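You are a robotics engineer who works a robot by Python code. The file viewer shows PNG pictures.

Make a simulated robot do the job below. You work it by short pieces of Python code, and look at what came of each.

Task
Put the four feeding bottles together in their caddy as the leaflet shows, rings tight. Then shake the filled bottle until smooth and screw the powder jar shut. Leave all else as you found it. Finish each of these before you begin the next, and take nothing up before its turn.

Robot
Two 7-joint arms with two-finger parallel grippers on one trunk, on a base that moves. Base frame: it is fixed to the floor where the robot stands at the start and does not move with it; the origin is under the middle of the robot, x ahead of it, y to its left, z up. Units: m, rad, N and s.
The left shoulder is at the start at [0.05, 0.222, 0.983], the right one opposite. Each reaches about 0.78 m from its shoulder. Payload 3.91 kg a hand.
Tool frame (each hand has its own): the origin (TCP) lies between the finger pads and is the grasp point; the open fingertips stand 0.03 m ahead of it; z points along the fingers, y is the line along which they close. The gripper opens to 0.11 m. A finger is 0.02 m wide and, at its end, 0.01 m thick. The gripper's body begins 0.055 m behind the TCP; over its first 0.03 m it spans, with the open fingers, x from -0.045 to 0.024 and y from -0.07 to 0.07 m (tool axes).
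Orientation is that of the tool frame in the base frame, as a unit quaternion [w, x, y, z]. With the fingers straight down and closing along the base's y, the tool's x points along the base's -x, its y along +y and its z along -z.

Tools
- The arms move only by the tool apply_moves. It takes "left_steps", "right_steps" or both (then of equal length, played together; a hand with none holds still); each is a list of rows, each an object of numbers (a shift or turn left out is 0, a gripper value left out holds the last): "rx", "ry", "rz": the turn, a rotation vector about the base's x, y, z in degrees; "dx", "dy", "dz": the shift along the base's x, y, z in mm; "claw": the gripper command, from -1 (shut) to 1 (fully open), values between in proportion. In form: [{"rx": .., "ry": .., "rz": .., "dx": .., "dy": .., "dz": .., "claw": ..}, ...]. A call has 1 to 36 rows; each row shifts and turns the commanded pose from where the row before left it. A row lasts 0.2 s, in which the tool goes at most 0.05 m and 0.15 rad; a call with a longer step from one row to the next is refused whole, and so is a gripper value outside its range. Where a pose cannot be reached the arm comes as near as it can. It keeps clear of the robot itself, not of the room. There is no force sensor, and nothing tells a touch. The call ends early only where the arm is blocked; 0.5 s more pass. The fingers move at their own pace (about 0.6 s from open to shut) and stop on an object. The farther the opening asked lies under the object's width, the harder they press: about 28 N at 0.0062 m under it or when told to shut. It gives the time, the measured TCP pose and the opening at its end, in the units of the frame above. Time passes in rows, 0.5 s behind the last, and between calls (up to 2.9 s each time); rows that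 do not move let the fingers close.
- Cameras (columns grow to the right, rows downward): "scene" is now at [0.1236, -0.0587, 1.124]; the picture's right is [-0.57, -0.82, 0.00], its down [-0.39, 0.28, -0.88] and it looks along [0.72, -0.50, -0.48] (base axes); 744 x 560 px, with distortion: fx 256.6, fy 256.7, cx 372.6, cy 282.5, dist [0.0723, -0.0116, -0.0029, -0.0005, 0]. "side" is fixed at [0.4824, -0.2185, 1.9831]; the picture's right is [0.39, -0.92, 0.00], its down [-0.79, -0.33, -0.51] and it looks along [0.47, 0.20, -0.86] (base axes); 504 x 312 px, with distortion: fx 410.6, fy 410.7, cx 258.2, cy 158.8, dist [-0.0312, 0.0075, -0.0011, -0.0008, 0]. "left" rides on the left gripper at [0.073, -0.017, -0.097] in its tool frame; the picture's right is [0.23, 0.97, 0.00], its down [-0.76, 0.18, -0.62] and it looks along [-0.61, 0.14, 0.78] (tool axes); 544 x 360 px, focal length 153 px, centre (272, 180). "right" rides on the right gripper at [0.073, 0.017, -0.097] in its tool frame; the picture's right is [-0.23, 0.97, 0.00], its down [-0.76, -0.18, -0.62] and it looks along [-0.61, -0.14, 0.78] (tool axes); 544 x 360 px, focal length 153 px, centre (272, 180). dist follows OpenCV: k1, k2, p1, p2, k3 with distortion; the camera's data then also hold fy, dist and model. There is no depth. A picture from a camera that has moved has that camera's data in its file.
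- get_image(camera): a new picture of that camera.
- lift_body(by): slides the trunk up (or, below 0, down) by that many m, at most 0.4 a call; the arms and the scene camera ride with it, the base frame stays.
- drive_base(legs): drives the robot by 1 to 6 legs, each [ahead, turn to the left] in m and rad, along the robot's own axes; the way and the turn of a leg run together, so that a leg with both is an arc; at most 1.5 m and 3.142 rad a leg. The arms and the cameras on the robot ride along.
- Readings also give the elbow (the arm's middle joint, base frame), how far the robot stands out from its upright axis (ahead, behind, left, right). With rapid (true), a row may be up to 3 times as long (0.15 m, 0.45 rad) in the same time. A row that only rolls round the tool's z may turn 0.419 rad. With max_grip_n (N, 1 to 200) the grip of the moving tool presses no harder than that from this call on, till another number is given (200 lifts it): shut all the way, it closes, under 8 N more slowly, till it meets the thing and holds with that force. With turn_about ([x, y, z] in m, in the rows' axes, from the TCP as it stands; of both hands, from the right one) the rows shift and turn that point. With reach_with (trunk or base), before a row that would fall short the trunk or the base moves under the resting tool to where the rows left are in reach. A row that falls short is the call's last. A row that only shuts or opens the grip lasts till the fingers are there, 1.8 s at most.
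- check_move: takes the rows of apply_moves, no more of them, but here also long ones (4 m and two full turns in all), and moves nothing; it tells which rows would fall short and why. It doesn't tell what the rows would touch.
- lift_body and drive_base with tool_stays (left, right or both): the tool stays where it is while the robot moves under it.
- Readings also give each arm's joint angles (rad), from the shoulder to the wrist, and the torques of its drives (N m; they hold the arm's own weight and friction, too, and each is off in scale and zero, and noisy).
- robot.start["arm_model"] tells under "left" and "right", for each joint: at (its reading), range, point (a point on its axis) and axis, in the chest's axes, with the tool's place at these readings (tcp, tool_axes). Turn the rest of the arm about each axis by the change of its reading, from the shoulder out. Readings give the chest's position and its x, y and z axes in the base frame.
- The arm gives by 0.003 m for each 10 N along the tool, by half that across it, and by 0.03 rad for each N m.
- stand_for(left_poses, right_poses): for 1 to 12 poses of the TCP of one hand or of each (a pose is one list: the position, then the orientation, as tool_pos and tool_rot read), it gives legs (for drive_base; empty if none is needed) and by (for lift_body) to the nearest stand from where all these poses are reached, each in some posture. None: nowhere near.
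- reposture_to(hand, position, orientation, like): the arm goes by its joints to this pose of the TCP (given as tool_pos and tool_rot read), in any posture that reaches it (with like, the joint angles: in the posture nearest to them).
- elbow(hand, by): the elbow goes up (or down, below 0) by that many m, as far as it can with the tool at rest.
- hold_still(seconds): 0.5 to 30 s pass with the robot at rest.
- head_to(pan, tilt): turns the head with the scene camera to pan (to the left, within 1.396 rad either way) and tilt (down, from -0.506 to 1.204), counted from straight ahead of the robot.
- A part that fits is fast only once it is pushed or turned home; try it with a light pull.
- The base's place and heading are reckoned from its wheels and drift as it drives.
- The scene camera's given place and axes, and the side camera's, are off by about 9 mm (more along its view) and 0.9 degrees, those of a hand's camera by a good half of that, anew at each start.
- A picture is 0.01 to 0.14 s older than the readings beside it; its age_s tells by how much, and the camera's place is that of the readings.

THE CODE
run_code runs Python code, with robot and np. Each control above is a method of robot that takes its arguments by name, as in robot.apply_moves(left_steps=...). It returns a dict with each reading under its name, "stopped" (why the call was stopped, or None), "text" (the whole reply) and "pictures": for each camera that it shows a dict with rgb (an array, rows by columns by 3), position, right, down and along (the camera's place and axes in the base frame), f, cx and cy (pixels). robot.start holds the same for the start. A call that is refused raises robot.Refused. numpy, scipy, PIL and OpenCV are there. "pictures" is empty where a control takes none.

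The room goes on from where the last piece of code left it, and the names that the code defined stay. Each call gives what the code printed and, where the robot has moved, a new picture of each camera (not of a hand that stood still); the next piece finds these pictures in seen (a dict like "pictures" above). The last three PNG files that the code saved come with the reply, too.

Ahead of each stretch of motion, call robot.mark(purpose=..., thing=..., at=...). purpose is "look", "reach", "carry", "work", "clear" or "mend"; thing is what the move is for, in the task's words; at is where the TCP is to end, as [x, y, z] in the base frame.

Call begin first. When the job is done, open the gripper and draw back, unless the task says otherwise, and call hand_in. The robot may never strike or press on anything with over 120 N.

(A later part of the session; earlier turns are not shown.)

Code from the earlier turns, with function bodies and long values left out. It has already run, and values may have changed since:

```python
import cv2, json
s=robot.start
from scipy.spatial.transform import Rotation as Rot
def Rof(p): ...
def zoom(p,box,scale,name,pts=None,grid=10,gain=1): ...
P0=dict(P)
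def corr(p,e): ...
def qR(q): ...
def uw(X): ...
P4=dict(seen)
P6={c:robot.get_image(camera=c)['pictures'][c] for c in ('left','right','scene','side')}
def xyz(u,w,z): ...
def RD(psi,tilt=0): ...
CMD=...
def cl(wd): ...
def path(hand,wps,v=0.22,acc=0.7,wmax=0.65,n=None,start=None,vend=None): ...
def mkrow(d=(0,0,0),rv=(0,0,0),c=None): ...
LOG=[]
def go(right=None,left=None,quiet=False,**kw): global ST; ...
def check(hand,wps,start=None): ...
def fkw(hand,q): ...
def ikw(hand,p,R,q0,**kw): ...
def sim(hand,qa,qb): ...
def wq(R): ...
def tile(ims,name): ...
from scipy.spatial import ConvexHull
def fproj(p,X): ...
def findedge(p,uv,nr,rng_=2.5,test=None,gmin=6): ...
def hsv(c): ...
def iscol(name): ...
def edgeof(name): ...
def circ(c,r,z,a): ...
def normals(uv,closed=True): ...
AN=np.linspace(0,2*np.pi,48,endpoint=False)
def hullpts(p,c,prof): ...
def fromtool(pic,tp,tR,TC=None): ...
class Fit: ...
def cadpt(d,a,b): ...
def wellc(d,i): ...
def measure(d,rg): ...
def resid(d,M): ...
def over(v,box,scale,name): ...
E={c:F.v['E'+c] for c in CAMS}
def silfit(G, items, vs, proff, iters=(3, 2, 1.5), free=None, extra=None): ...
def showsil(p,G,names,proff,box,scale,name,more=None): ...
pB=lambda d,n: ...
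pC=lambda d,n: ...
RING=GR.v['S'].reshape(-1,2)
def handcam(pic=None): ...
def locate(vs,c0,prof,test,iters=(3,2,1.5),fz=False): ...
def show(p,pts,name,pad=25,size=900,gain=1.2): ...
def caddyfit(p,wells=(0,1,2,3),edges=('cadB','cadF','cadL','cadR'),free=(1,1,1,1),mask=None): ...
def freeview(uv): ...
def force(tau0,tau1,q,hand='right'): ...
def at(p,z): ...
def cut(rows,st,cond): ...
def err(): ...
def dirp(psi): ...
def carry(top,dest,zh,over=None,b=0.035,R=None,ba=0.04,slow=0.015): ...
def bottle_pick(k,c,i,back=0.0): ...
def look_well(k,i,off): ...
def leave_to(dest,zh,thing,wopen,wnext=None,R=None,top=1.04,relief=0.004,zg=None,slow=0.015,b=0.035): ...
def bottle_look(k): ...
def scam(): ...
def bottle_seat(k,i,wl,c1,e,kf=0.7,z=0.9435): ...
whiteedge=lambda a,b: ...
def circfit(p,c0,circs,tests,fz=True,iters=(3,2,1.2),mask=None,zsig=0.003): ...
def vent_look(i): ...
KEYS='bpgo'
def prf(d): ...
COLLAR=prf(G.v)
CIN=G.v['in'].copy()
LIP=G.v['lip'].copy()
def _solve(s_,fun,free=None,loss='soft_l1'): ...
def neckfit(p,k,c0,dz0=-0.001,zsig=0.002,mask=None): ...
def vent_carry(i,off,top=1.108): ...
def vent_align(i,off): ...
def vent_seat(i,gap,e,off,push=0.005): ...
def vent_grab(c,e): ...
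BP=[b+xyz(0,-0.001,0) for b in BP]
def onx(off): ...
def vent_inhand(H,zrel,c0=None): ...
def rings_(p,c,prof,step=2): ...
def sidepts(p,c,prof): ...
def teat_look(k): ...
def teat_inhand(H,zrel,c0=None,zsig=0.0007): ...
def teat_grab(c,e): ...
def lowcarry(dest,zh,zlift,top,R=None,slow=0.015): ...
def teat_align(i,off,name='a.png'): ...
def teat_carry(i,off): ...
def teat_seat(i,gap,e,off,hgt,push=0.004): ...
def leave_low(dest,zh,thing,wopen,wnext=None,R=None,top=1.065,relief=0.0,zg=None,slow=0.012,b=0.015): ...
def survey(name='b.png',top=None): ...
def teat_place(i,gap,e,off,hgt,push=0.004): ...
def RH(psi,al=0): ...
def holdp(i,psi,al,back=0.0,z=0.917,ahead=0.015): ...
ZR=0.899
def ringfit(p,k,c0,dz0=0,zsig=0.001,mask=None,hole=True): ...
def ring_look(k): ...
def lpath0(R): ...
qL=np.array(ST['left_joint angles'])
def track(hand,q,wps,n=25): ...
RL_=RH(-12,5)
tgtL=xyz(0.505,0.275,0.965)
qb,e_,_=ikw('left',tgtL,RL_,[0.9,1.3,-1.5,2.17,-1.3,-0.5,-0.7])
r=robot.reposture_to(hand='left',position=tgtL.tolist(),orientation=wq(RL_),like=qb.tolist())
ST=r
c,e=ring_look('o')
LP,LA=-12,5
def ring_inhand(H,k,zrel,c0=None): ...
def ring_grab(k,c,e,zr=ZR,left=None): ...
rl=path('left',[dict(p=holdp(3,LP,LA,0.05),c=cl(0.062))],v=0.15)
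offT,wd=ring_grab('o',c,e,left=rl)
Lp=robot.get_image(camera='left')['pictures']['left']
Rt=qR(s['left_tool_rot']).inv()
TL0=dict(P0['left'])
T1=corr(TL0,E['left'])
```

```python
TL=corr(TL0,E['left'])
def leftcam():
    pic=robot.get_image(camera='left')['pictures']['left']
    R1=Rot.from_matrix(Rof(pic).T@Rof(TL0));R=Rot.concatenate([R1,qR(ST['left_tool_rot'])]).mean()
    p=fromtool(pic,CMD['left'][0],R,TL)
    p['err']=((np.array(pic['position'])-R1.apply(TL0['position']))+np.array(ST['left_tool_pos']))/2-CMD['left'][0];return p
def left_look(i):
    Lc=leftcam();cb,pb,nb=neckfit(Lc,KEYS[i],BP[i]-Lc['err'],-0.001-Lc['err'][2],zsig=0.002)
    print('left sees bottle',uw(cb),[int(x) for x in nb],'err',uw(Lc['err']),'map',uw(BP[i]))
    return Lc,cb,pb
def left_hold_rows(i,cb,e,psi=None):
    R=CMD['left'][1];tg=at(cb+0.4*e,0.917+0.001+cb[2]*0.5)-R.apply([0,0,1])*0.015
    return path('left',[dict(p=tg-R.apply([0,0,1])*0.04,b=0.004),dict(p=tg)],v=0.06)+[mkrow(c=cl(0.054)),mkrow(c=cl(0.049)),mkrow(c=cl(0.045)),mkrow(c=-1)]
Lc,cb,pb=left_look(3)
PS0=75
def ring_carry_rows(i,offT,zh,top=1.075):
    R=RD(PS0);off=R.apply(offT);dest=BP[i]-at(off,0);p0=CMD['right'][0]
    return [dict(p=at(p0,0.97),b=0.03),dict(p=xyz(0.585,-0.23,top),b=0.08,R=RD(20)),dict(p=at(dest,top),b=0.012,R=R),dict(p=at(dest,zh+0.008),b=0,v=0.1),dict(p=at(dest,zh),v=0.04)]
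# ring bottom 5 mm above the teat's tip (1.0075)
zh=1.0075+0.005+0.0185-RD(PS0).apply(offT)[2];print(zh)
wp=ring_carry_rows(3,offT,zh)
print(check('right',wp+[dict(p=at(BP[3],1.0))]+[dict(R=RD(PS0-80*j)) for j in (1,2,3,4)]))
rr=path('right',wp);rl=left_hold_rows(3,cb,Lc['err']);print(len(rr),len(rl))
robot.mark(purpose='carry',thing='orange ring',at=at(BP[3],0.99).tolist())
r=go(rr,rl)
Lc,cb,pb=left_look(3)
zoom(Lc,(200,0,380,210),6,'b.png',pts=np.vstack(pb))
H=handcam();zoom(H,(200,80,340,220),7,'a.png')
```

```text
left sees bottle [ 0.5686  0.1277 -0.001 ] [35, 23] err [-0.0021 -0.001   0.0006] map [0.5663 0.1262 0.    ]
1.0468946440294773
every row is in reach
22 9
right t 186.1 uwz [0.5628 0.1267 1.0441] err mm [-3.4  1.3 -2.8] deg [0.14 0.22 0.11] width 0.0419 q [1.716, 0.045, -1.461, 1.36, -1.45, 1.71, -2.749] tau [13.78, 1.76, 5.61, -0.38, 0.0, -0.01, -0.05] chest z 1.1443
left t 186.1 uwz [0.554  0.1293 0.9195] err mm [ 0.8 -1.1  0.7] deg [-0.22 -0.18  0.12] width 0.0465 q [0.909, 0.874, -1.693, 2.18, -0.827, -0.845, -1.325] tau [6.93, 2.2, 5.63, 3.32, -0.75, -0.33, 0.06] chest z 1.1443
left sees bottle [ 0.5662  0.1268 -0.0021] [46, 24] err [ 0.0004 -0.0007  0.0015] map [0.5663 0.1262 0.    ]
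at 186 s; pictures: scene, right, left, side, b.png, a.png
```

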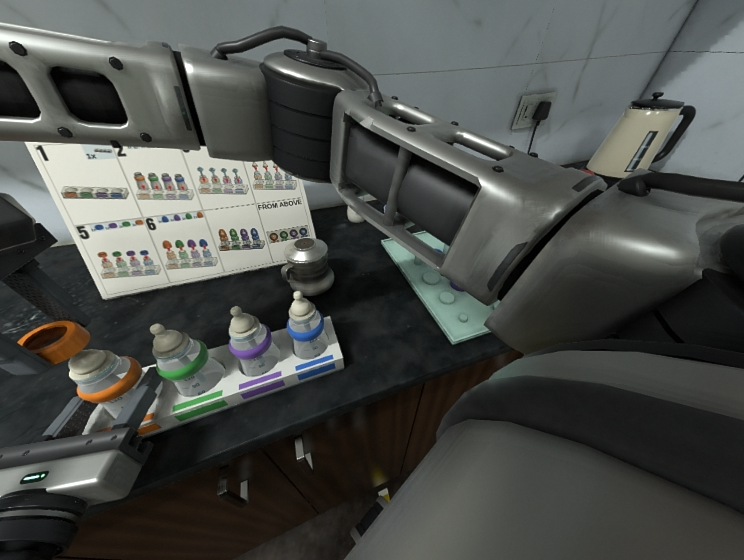

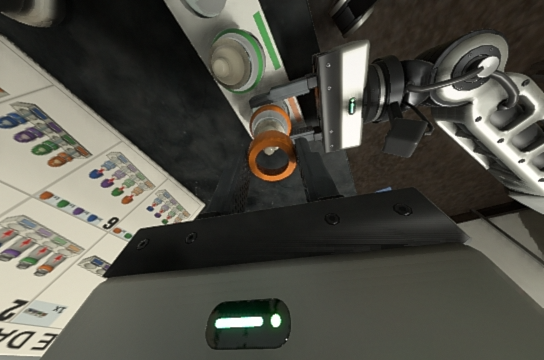

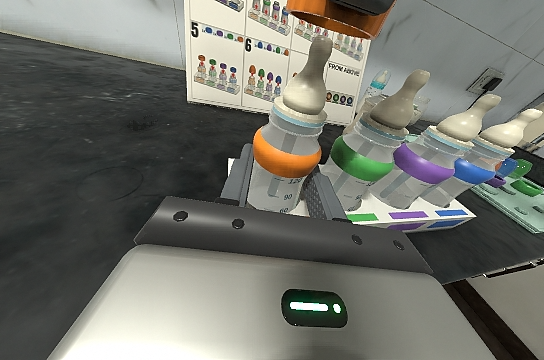

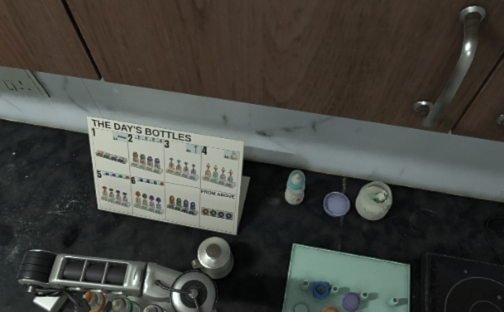

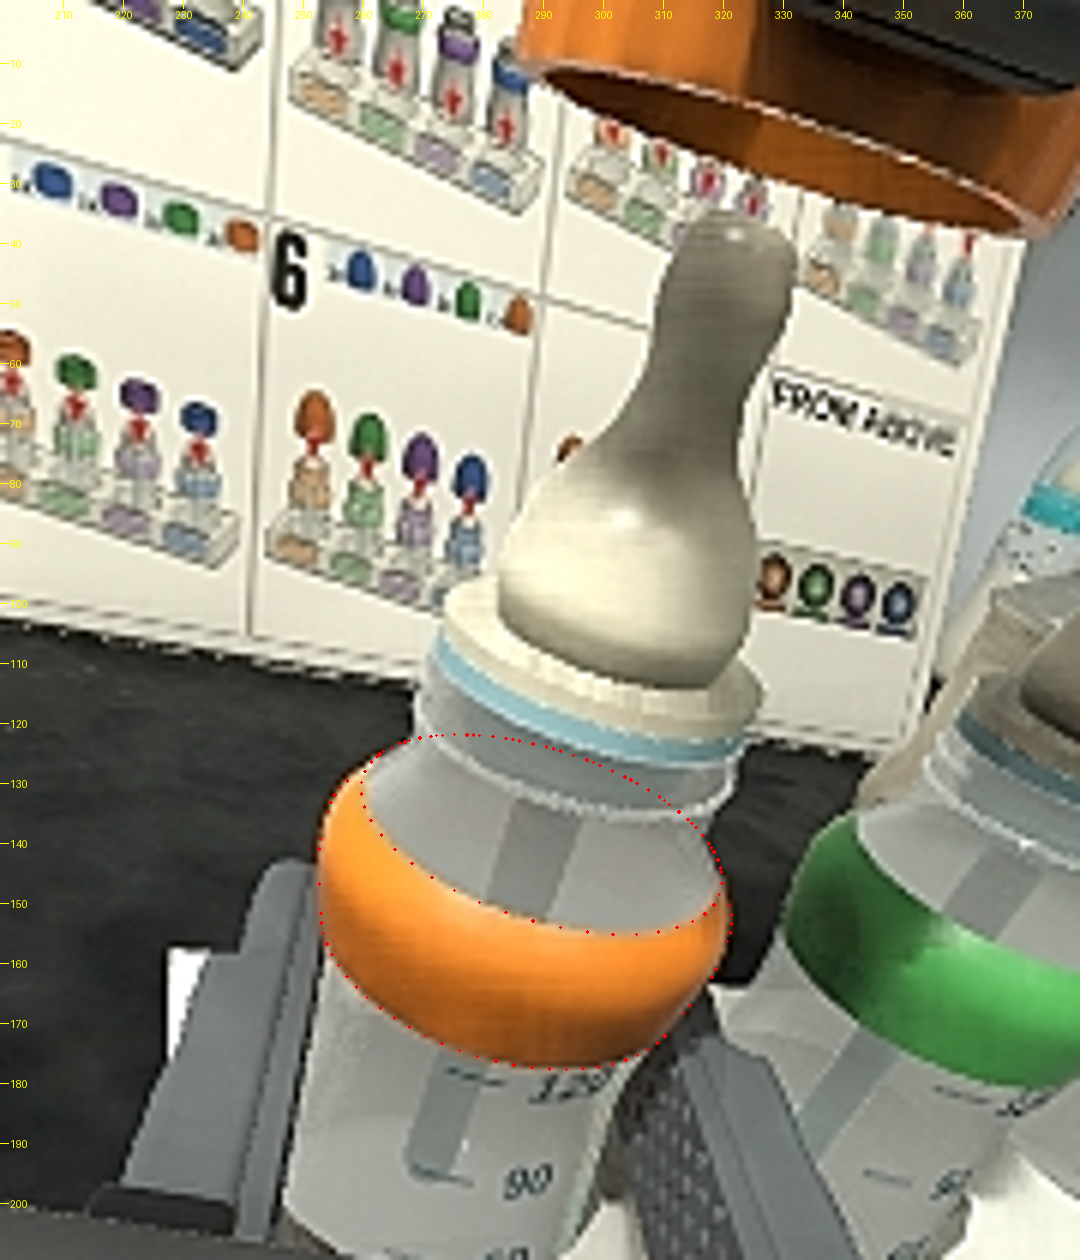

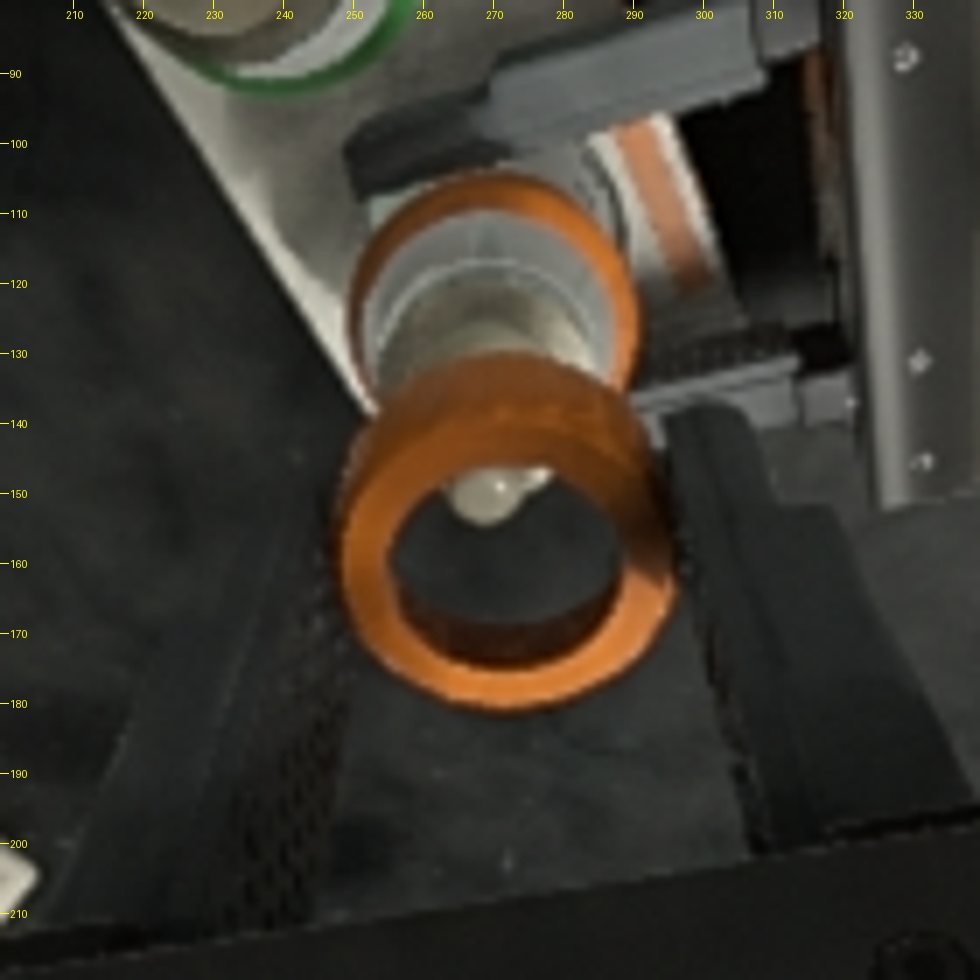

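```python
def ring_align(i,offT,name='a.png',withleft=True):
    H=handcam();e=err();k=KEYS[i];tp=CMD['right'][0];off=H['tR'].apply(offT)
    # ring: its own hole and outline only
    c1,pts,n=ringfit(H,k,tp+off,tp[2]+off[2]-0.883,zsig=0.0005,mask=lambda uv:(np.abs(uv[:,0]-271.5)<20)&(uv[:,1]>140))
    off2=np.r_[c1[:2]-tp[:2],0.883+c1[2]-tp[2]]
    hull=hullpts(H,tp+off,RING+[0,tp[2]+off[2]-0.883])[2].astype(np.float32)
    outside=lambda uv:np.array([cv2.pointPolygonTest(hull,(float(a),float(b)),True)<-2.5 for a,b in uv])
    cb,pb,nb=neckfit(H,k,BP[i]-e,-0.001-e[2],zsig=0.0008,mask=outside)
    gap=at(cb-tp-off,0);hgt=tp[2]+off[2]-(LIP[1]+cb[2])
    print('ring moved in hand',uw(off2-off),'bottle',uw(cb),[int(x) for x in nb],'err',uw(e),'GAP',uw(gap)[:2],'ring top over lip',round(hgt,4))
    ims=[show(H,pts+pb,name,pad=12,size=650)]
    if withleft:
        Lc=leftcam();cl_,pl,nl=neckfit(Lc,k,BP[i]-Lc['err'],-0.001-Lc['err'][2],zsig=0.002,mask=lambda uv:uv[:,1]>138)
        cr=cl_-gap;zt=LIP[1]+cl_[2]+hgt
        ims.append(show(Lc,pl+[fproj(Lc,circ(cr,0.0212,zt-0.0185,AN)),fproj(Lc,circ(cr,0.0208,zt-0.0016,AN))],name,pad=14,size=800,gain=1))
    tile(ims,name)
    return gap,e,hgt
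gap,e,hgt=ring_align(3,offT,withleft=False)
p=CMD['right'][0]+gap+0.3*at(e,0);z0=CMD['right'][0][2]
r=go(path('right',[dict(p=at(p,z0-0.008),b=0.003),dict(p=at(p,z0-(hgt-0.0275)))],v=0.05))
gap,e,hgt=ring_align(3,offT)
```

```text
ring moved in hand [-0.0004 -0.0005  0.0013] bottle [0.5691 0.1262 0.0018] [36, 23] err [-0.0031  0.0018 -0.0028] GAP [ 0.0028 -0.    ] ring top over lip 0.0617
right t 187.2 uwz [0.5664 0.1269 1.0104] err mm [-1.7  1.  -2.3] deg [0.2  0.12 0.11] width 0.0419 q [1.648, 0.059, -1.51, 1.386, -1.504, 1.646, -2.745] tau [14.06, 1.13, 5.91, -0.18, 0.02, -0.01, 0.02] chest z 1.1528
ring moved in hand [-0.0004 -0.0007  0.0013] bottle [0.5677 0.1273 0.0001] [41, 22] err [-0.0017  0.0006 -0.0016] GAP [-0.0004  0.0005] ring top over lip 0.0292
at 187 s; pictures: scene, right, side, a.png
```

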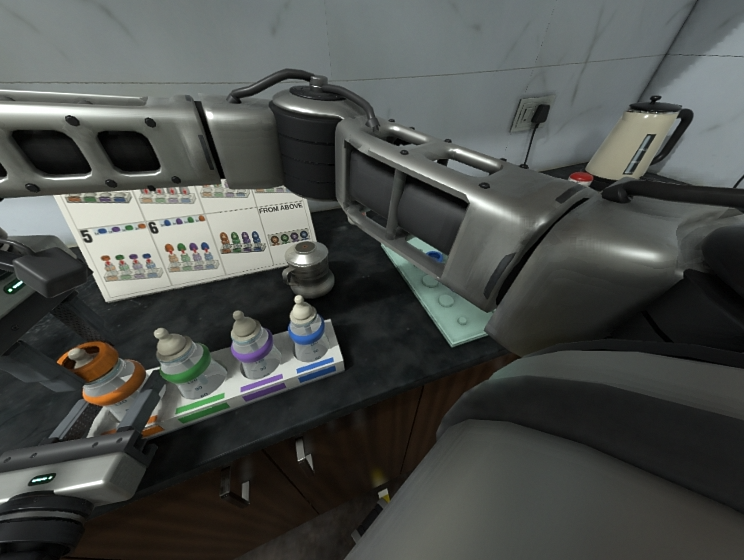

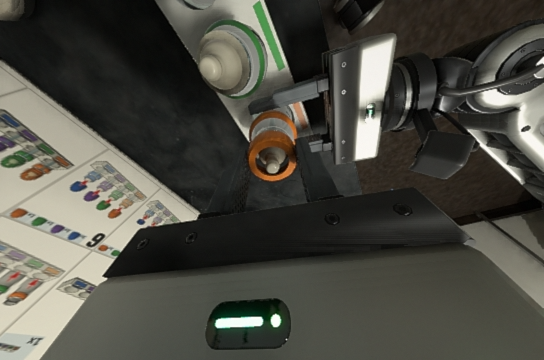

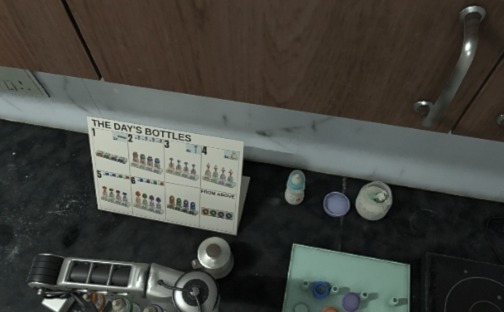

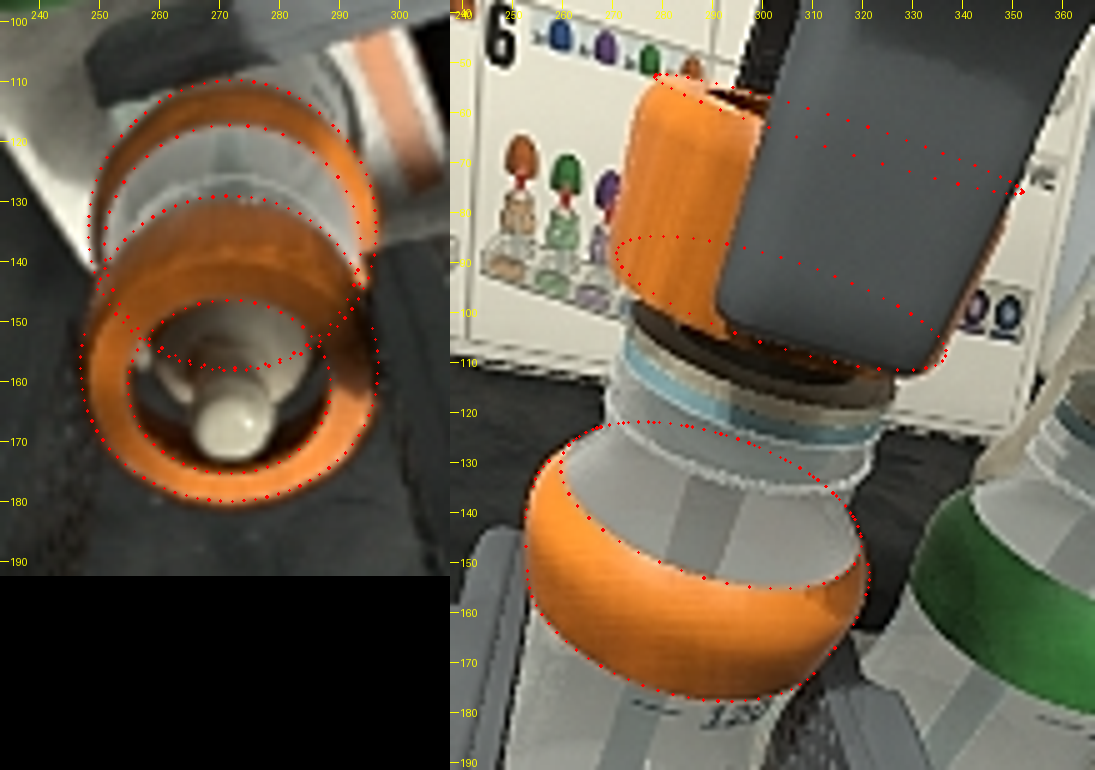

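```python
robot.mark(purpose='work',thing='orange ring',at=at(BP[3],0.989).tolist())
p=CMD['right'][0]+0.7*gap;z0=CMD['right'][0][2];tau0=LOG[-1][8]
r=go(path('right',[dict(p=at(p,z0-0.002),b=0.001),dict(p=at(p,z0-(hgt-0.0175)))],v=0.025))
print('force',force(tau0,LOG[-1][8],LOG[-1][7]))
gap,e,hgt=ring_align(3,offT)
```

```text
right t 188.1 uwz [0.5646 0.1277 1.0051] err mm [-3.3  1.5  4.1] deg [0.2  0.12 0.11] width 0.0419 q [1.635, 0.056, -1.518, 1.384, -1.515, 1.634, -2.745] tau [10.66, 0.52, 3.2, -0.72, -0.21, -0.15, -0.07] chest z 1.153
force [ 2.3271  5.01   -9.039 ]
ring moved in hand [-0.0002 -0.0004  0.0011] bottle [ 0.5683  0.1264 -0.0043] [40, 21] err [-0.0026  0.001   0.0031] GAP [ 0.0005 -0.0008] ring top over lip 0.0219
at 188 s; pictures: scene, right, side, a.png
```

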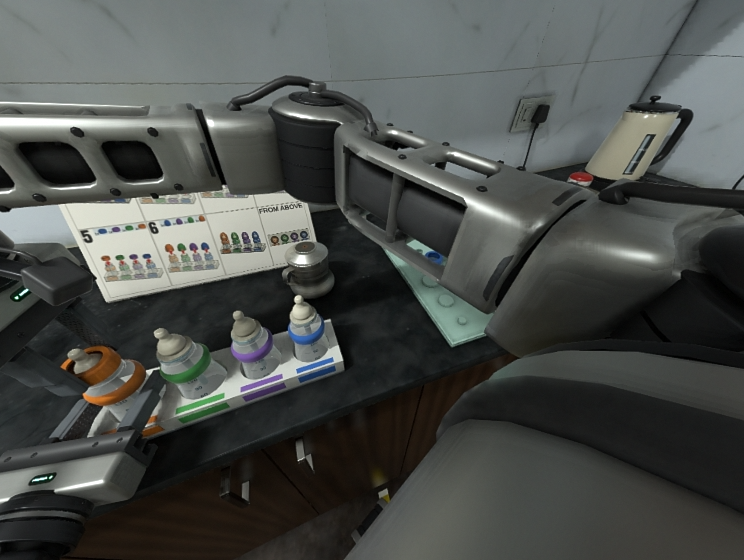

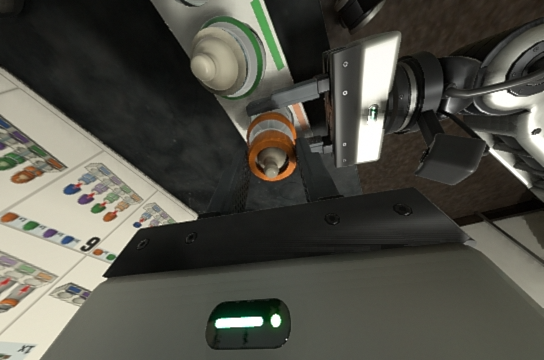

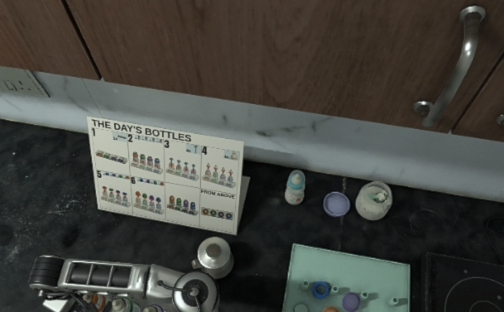

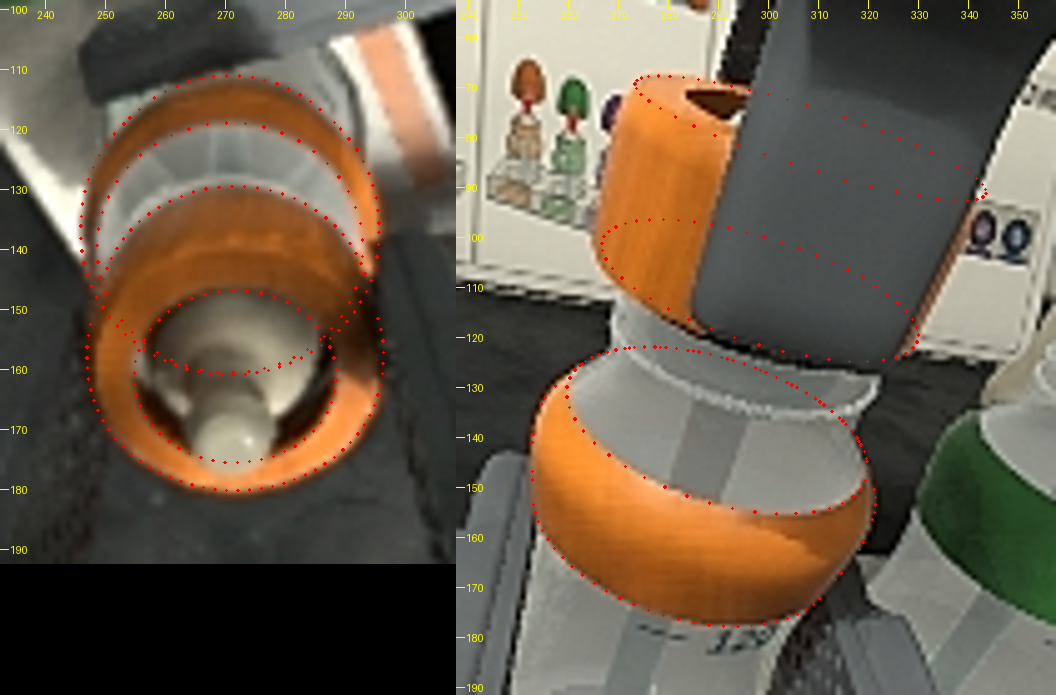

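```python
robot.mark(purpose='mend',thing='orange ring',at=at(BP[3],0.989).tolist())
r=go([mkrow(xyz(0.0003,-0.0008,0.0065))])
print('force',force(tau0,LOG[-1][8],LOG[-1][7]))
gap,e,hgt=ring_align(3,offT)
```

```text
right t 188.8 uwz [0.5656 0.1257 1.0067] err mm [-2.5  0.3 -0.8] deg [0.2  0.12 0.11] width 0.0419 q [1.639, 0.058, -1.515, 1.384, -1.511, 1.637, -2.749] tau [14.55, 0.45, 6.09, -0.29, 0.13, 0.15, 0.01] chest z 1.1527
force [0.1738 2.9348 1.6047]
ring moved in hand [-0.0003 -0.0005  0.0012] bottle [ 0.567   0.1264 -0.0003] [40, 21] err [-0.0021  0.0012 -0.0007] GAP [-0.0012  0.0001] ring top over lip 0.0245
at 189 s; pictures: scene, side, a.png
```

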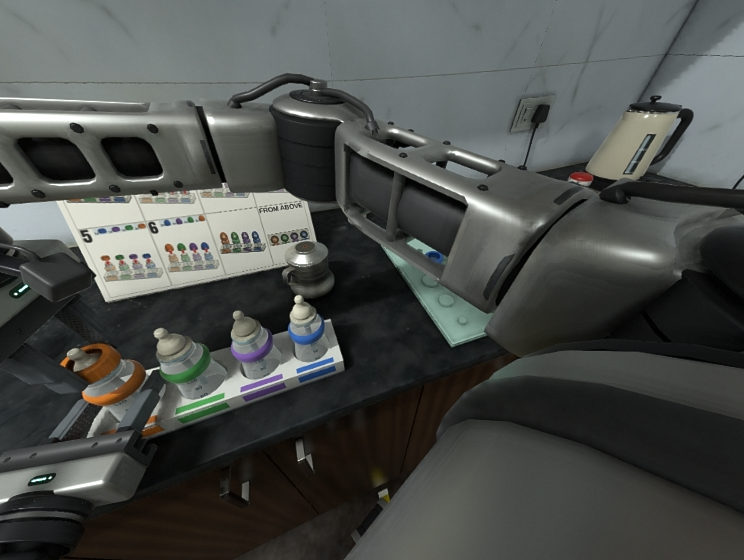

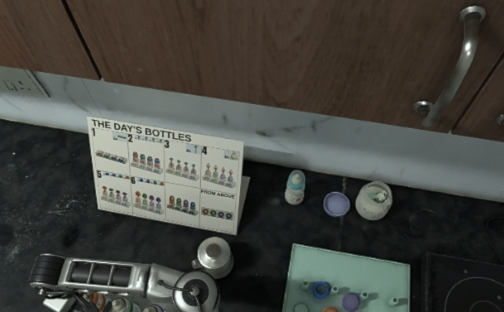

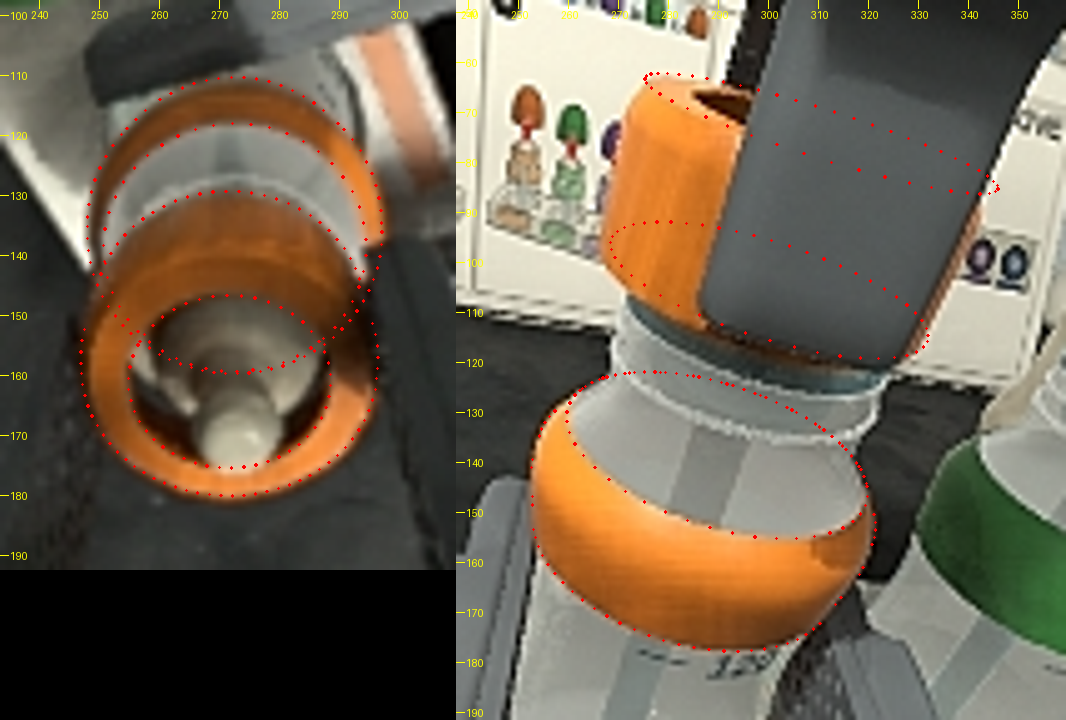

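```python
Lc=leftcam();k='o';i=3
cl_,pl,nl=neckfit(Lc,k,BP[i]-Lc['err'],-0.001-Lc['err'][2],zsig=0.002,mask=lambda uv:uv[:,1]>138)
zl=LIP[1]+cl_[2]
zoom(Lc,(258,85,345,145),16,'a.png',gain=1.5,pts=np.vstack([fproj(Lc,circ(cl_,0.0183,zl+0.0005,AN)),fproj(Lc,circ(cl_,0.0212,zl+hgt-0.0185,AN)),fproj(Lc,circ(cl_,0.0187,zl-0.007,AN))]))
def ring_left(Lc,k,cl_,hgt,gap):
    dz0=LIP[1]+cl_[2]+hgt-0.883;G=Fit();G.add('o',(cl_-gap)[:2],[0.01,0.01]);G.add('dz',[dz0],[0.003]);G.add('dr',[0],[0.0004])
    for rg in (3,2,1.3):
        idx,a,uv=hullpts(Lc,G.v['o'],RING+[G.v['dr'][0],G.v['dz'][0]]);nr=normals(uv);q,ok=findedge(Lc,uv,nr,rg,edgeof(k));pr=RING[idx[ok]];a=a[ok]
        G.solve(lambda d:[((fproj(Lc,np.c_[d['o'][0]+(pr[:,0]+d['dr'][0])*np.cos(a),d['o'][1]+(pr[:,0]+d['dr'][0])*np.sin(a),pr[:,1]+d['dz'][0]])-q[ok])*nr[ok]).sum(1)/0.4],loss='cauchy')
    return at(cl_[:2]-G.v['o'],0),0.883+G.v['dz'][0]-(LIP[1]+cl_[2]),G.v['dr'],uv,q[ok]
g2,h2,dr,uv,q=ring_left(Lc,k,cl_,hgt,gap);print(uw(g2),h2,dr,len(q))
show(Lc,[uv,q],'b.png',pad=8,size=1000,gain=1.3)
```

```text
[ 0.0033 -0.002   0.    ] 0.024400918596229948 [-0.] 32
at 189 s; pictures: a.png, b.png
```

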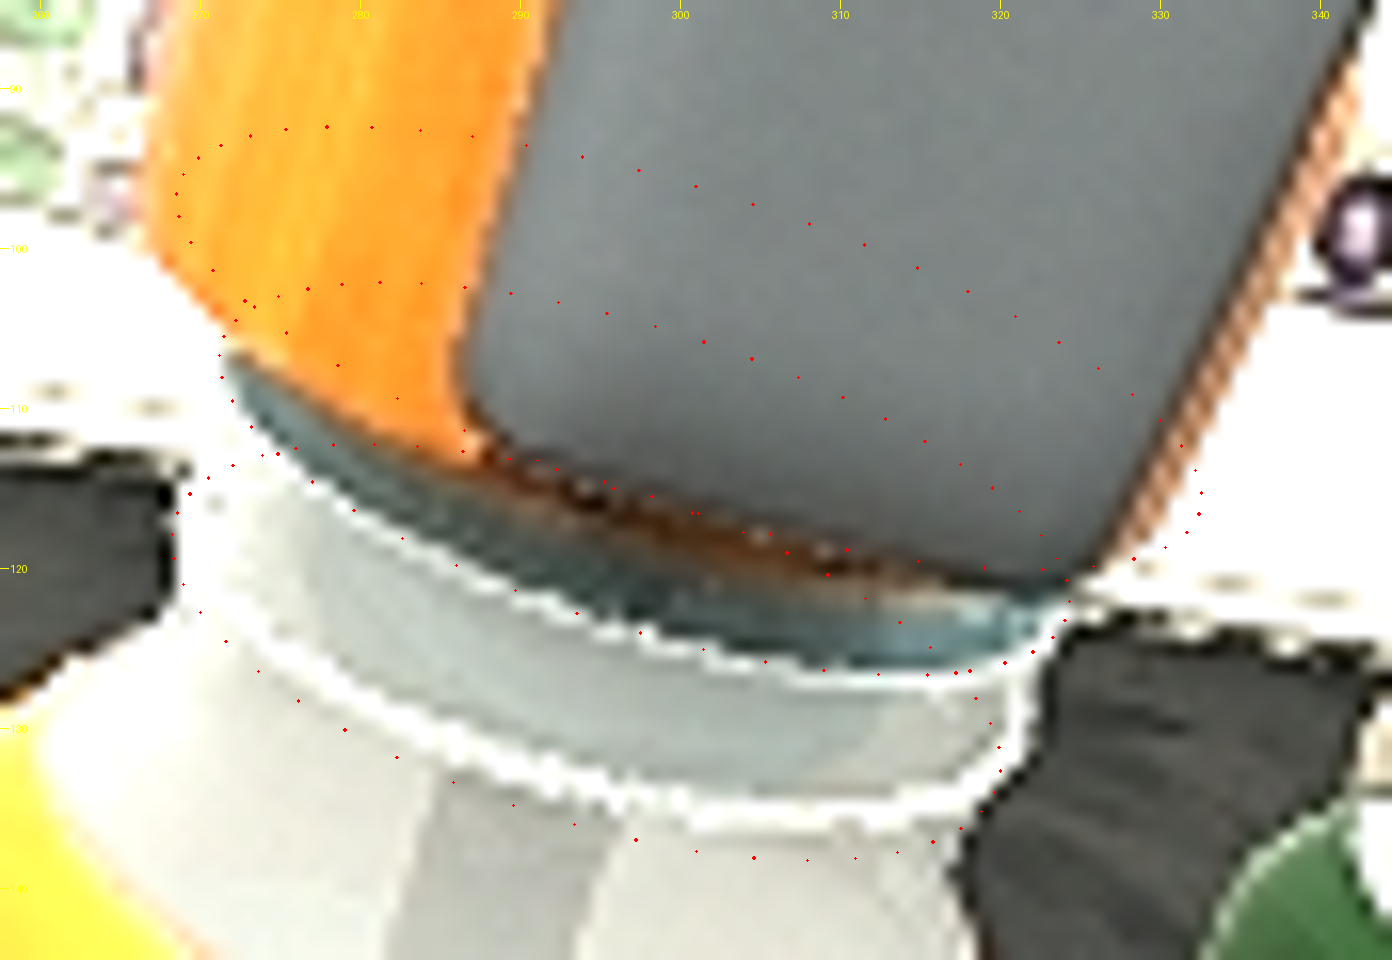

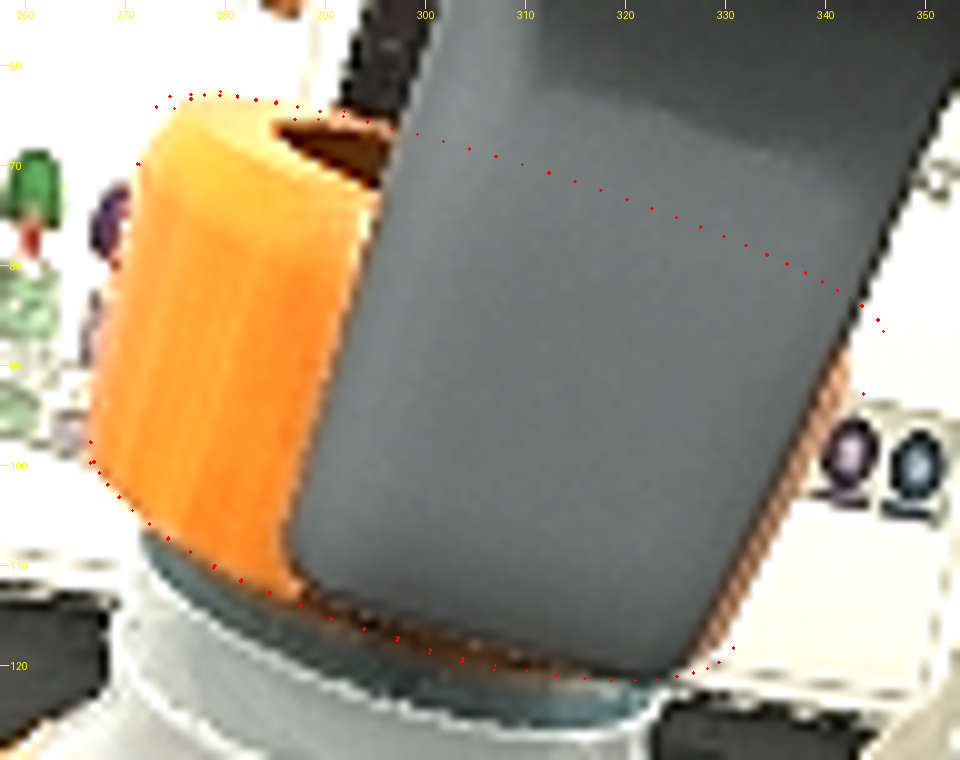

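```python
def hull3(p,c,prof,step=1.5):
    a=np.linspace(0,2*np.pi,72,endpoint=False);O=np.vstack([circ((0,0),r,z,a) for r,z in prof]);c3=at(c,0)
    h=ConvexHull(fproj(p,O+c3)).vertices;O=O[np.r_[h,h[0]]];uv=fproj(p,O+c3)
    L=np.r_[0,np.cumsum(np.linalg.norm(np.diff(uv,axis=0),axis=1))];t=np.linspace(0,L[-1],int(L[-1]/step),endpoint=False)
    O=np.c_[[np.interp(t,L,O[:,j]) for j in range(3)]].T;return O,fproj(p,O+c3)
def sfit(p,c0,prof,test,dz0=0,zsig=0.002,xysig=0.02,mask=None,circs=(),iters=(3,2,1.3)):
    G=Fit();G.add('o',np.array(c0)[:2],[xysig]*2);G.add('dz',[dz0],[zsig])
    for rg in iters:
        O,uv=hull3(p,G.v['o'],np.array(prof)+[0,G.v['dz'][0]]);O=O-[0,0,G.v['dz'][0]];M=[];pts=[uv]
        nr=normals(uv);q,ok=findedge(p,uv,nr,rg,test)
        if mask is not None: ok&=mask(uv)
        M.append((O[ok],q[ok],nr[ok]))
        for r_,z_,t_ in circs:
            O2=circ((0,0),r_,z_,AN);u2=fproj(p,O2+np.r_[G.v['o'],G.v['dz']]);n2=normals(u2);q2,o2=findedge(p,u2,n2,rg,t_)
            if mask is not None: o2&=mask(u2)
            M.append((O2[o2],q2[o2],n2[o2]));pts.append(u2)
        G.solve(lambda d:[((fproj(p,O_+np.r_[d['o'],d['dz']])-q_)*n_).sum(1)/0.35 for O_,q_,n_ in M if len(O_)],loss='cauchy')
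    return np.r_[G.v['o'],G.v['dz']],pts,[len(m[0]) for m in M]
def innerof(k):
    f=iscol(k);return lambda a,b:f(b)&~f(a)
def neckfit(p,k,c0,dz0=-0.001,zsig=0.002,mask=None): return sfit(p,c0,COLLAR,edgeof(k),dz0,zsig,mask=mask,circs=[(CIN[0],CIN[1],innerof(k))],iters=(3.5,2,1.3))
def lat(p,c):
    d=at(np.array(c)[:2]-p['position'][:2],0);d/=np.linalg.norm(d);return np.array([-d[1],d[0],0])
def ring_align(i,offT,name='a.png'):
    H=handcam();e=err();k=KEYS[i];tp=CMD['right'][0];off=H['tR'].apply(offT)
    c1,pts,n=ringfit(H,k,tp+off,tp[2]+off[2]-0.883,zsig=0.0005,mask=lambda uv:(np.abs(uv[:,0]-271.5)<20)&(uv[:,1]>140))
    hull=hullpts(H,tp+off,RING+[0,tp[2]+off[2]-0.883])[2].astype(np.float32)
    outside=lambda uv:np.array([cv2.pointPolygonTest(hull,(float(a),float(b)),True)<-2.5 for a,b in uv])
    cb,pb,nb=neckfit(H,k,BP[i]-e,-0.001-e[2],zsig=0.0008,mask=outside)
    gR=at(cb-(c1+tp+off)/2,0);hR=tp[2]+off[2]-(LIP[1]+cb[2])
    Lc=leftcam();cl_,pl,nl=neckfit(Lc,k,BP[i]-Lc['err'],-0.001-Lc['err'][2],zsig=0.002,mask=lambda uv:uv[:,1]>(138 if hR>0.015 else 148))
    cr,pr,nr_=sfit(Lc,cl_-gR,RING,edgeof(k),LIP[1]+cl_[2]+hR-0.883,zsig=0.003,xysig=0.002)
    gL=at(cl_-cr,0);hL=0.883+cr[2]-(LIP[1]+cl_[2]);nR,nL=lat(H,cb),lat(Lc,cl_)
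    A=np.array([nR[:2],nL[:2],[0.25,0],[0,0.25]]);gap=at(np.linalg.lstsq(A,np.r_[gR@nR,gL@nL,0.25*(0.7*gR+0.3*gL)[:2]],rcond=None)[0],0)
    print('right',uw(gR)[:2],round(hR,4),nb,'left',uw(gL)[:2],round(hL,4),nr_,'err',uw(e),'GAP',uw(gap)[:2])
    tile([show(H,pts+pb,name,pad=12,size=600),show(Lc,pl+pr,name,pad=12,size=800,gain=1)],name)
    return gap,e,hL
gap,e,hgt=ring_align(3,offT,'b.png')
robot.mark(purpose='work',thing='orange ring',at=at(BP[3],0.989).tolist())
r=go([mkrow(gap),mkrow((0,0,-0.003)),mkrow((0,0,-0.004))])
print('force',force(tau0,LOG[-1][8],LOG[-1][7]))
gap,e,hgt=ring_align(3,offT)
```

```text
right [-0.0011  0.0003] 0.0243 [54, 21] left [ 0.0009 -0.0018] 0.0237 [78] err [-0.0021  0.0012 -0.0007] GAP [-0.0015 -0.0006]
right t 189.8 uwz [0.566  0.1263 0.9995] err mm [-0.6  1.5 -1. ] deg [0.14 0.22 0.11] width 0.0419 q [1.627, 0.065, -1.524, 1.396, -1.52, 1.625, -2.742] tau [13.77, 1.25, 5.78, -0.13, -0.03, -0.05, 0.01] chest z 1.1528
force [-0.0656 -0.6474 -0.8033]
right [0.0003 0.0017] 0.0175 [54, 20] left [ 0.0036 -0.0008] 0.0174 [50] err [-0.0008  0.0012 -0.0008] GAP [-0.0001  0.0009]
at 190 s; pictures: scene, right, side, b.png, a.png
```

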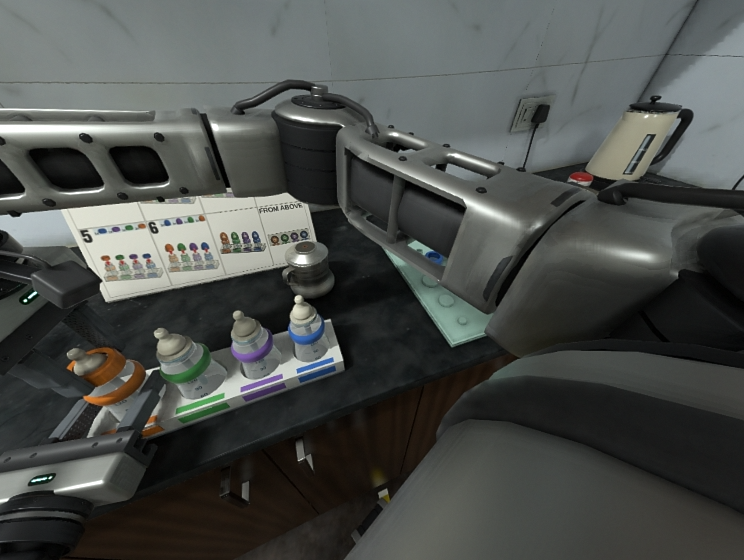

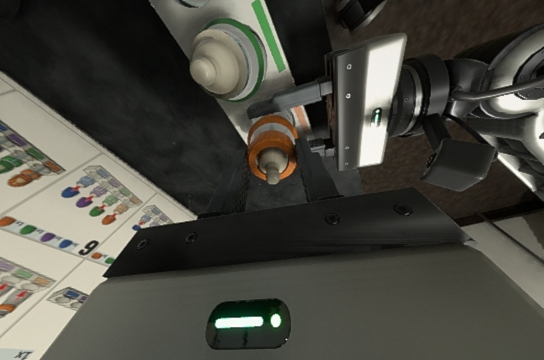

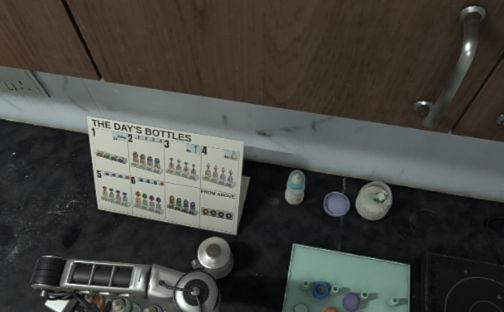

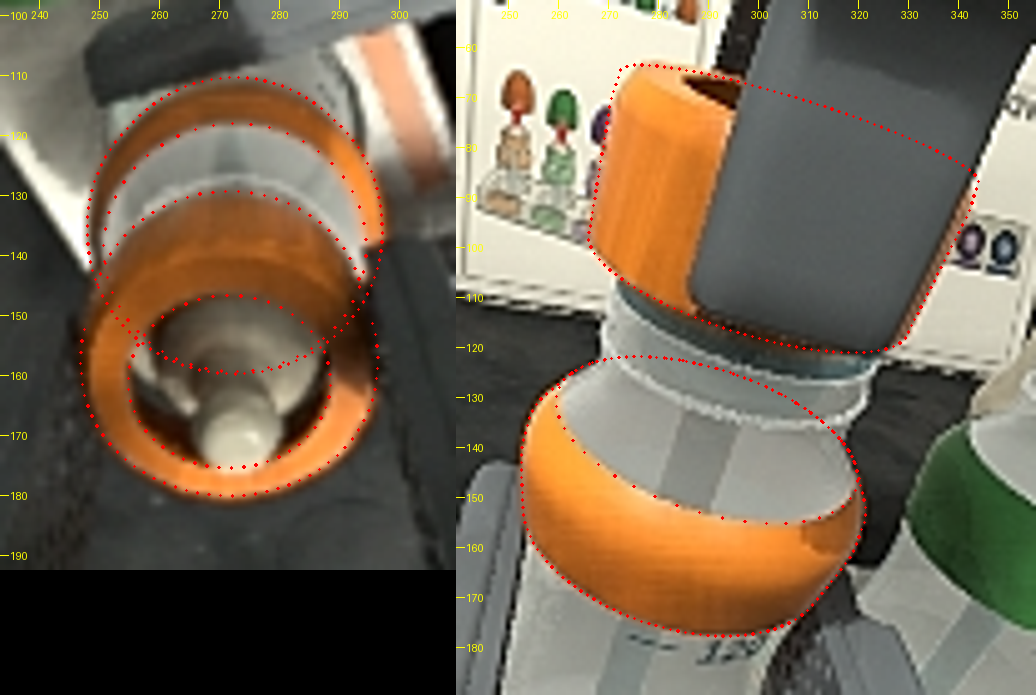

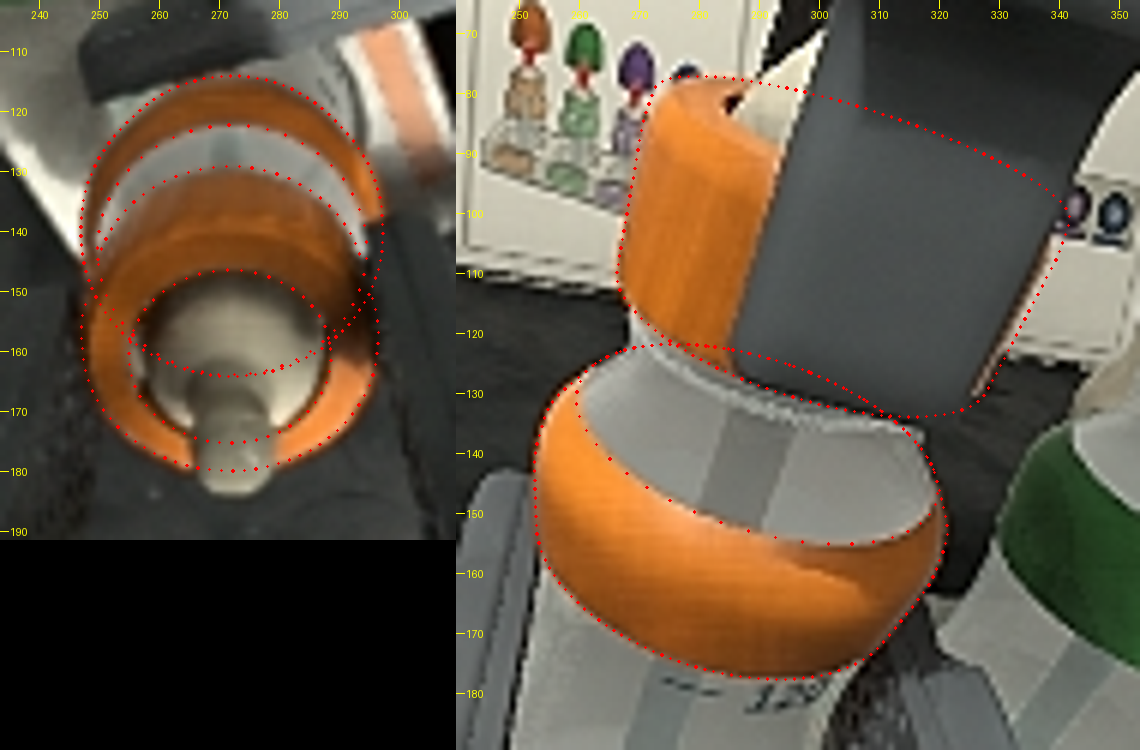

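```python
import inspect
from PIL import Image
for c in ['left','right','scene']:
    p=robot.get_image(camera=c)['pictures'][c]
    im=Image.fromarray(p['rgb']);im=im.resize((im.width*2,im.height*2),Image.BICUBIC);im.save(c+'_now.png')
```

```text
at 190 s; pictures: left_now.png, right_now.png, scene_now.png
```

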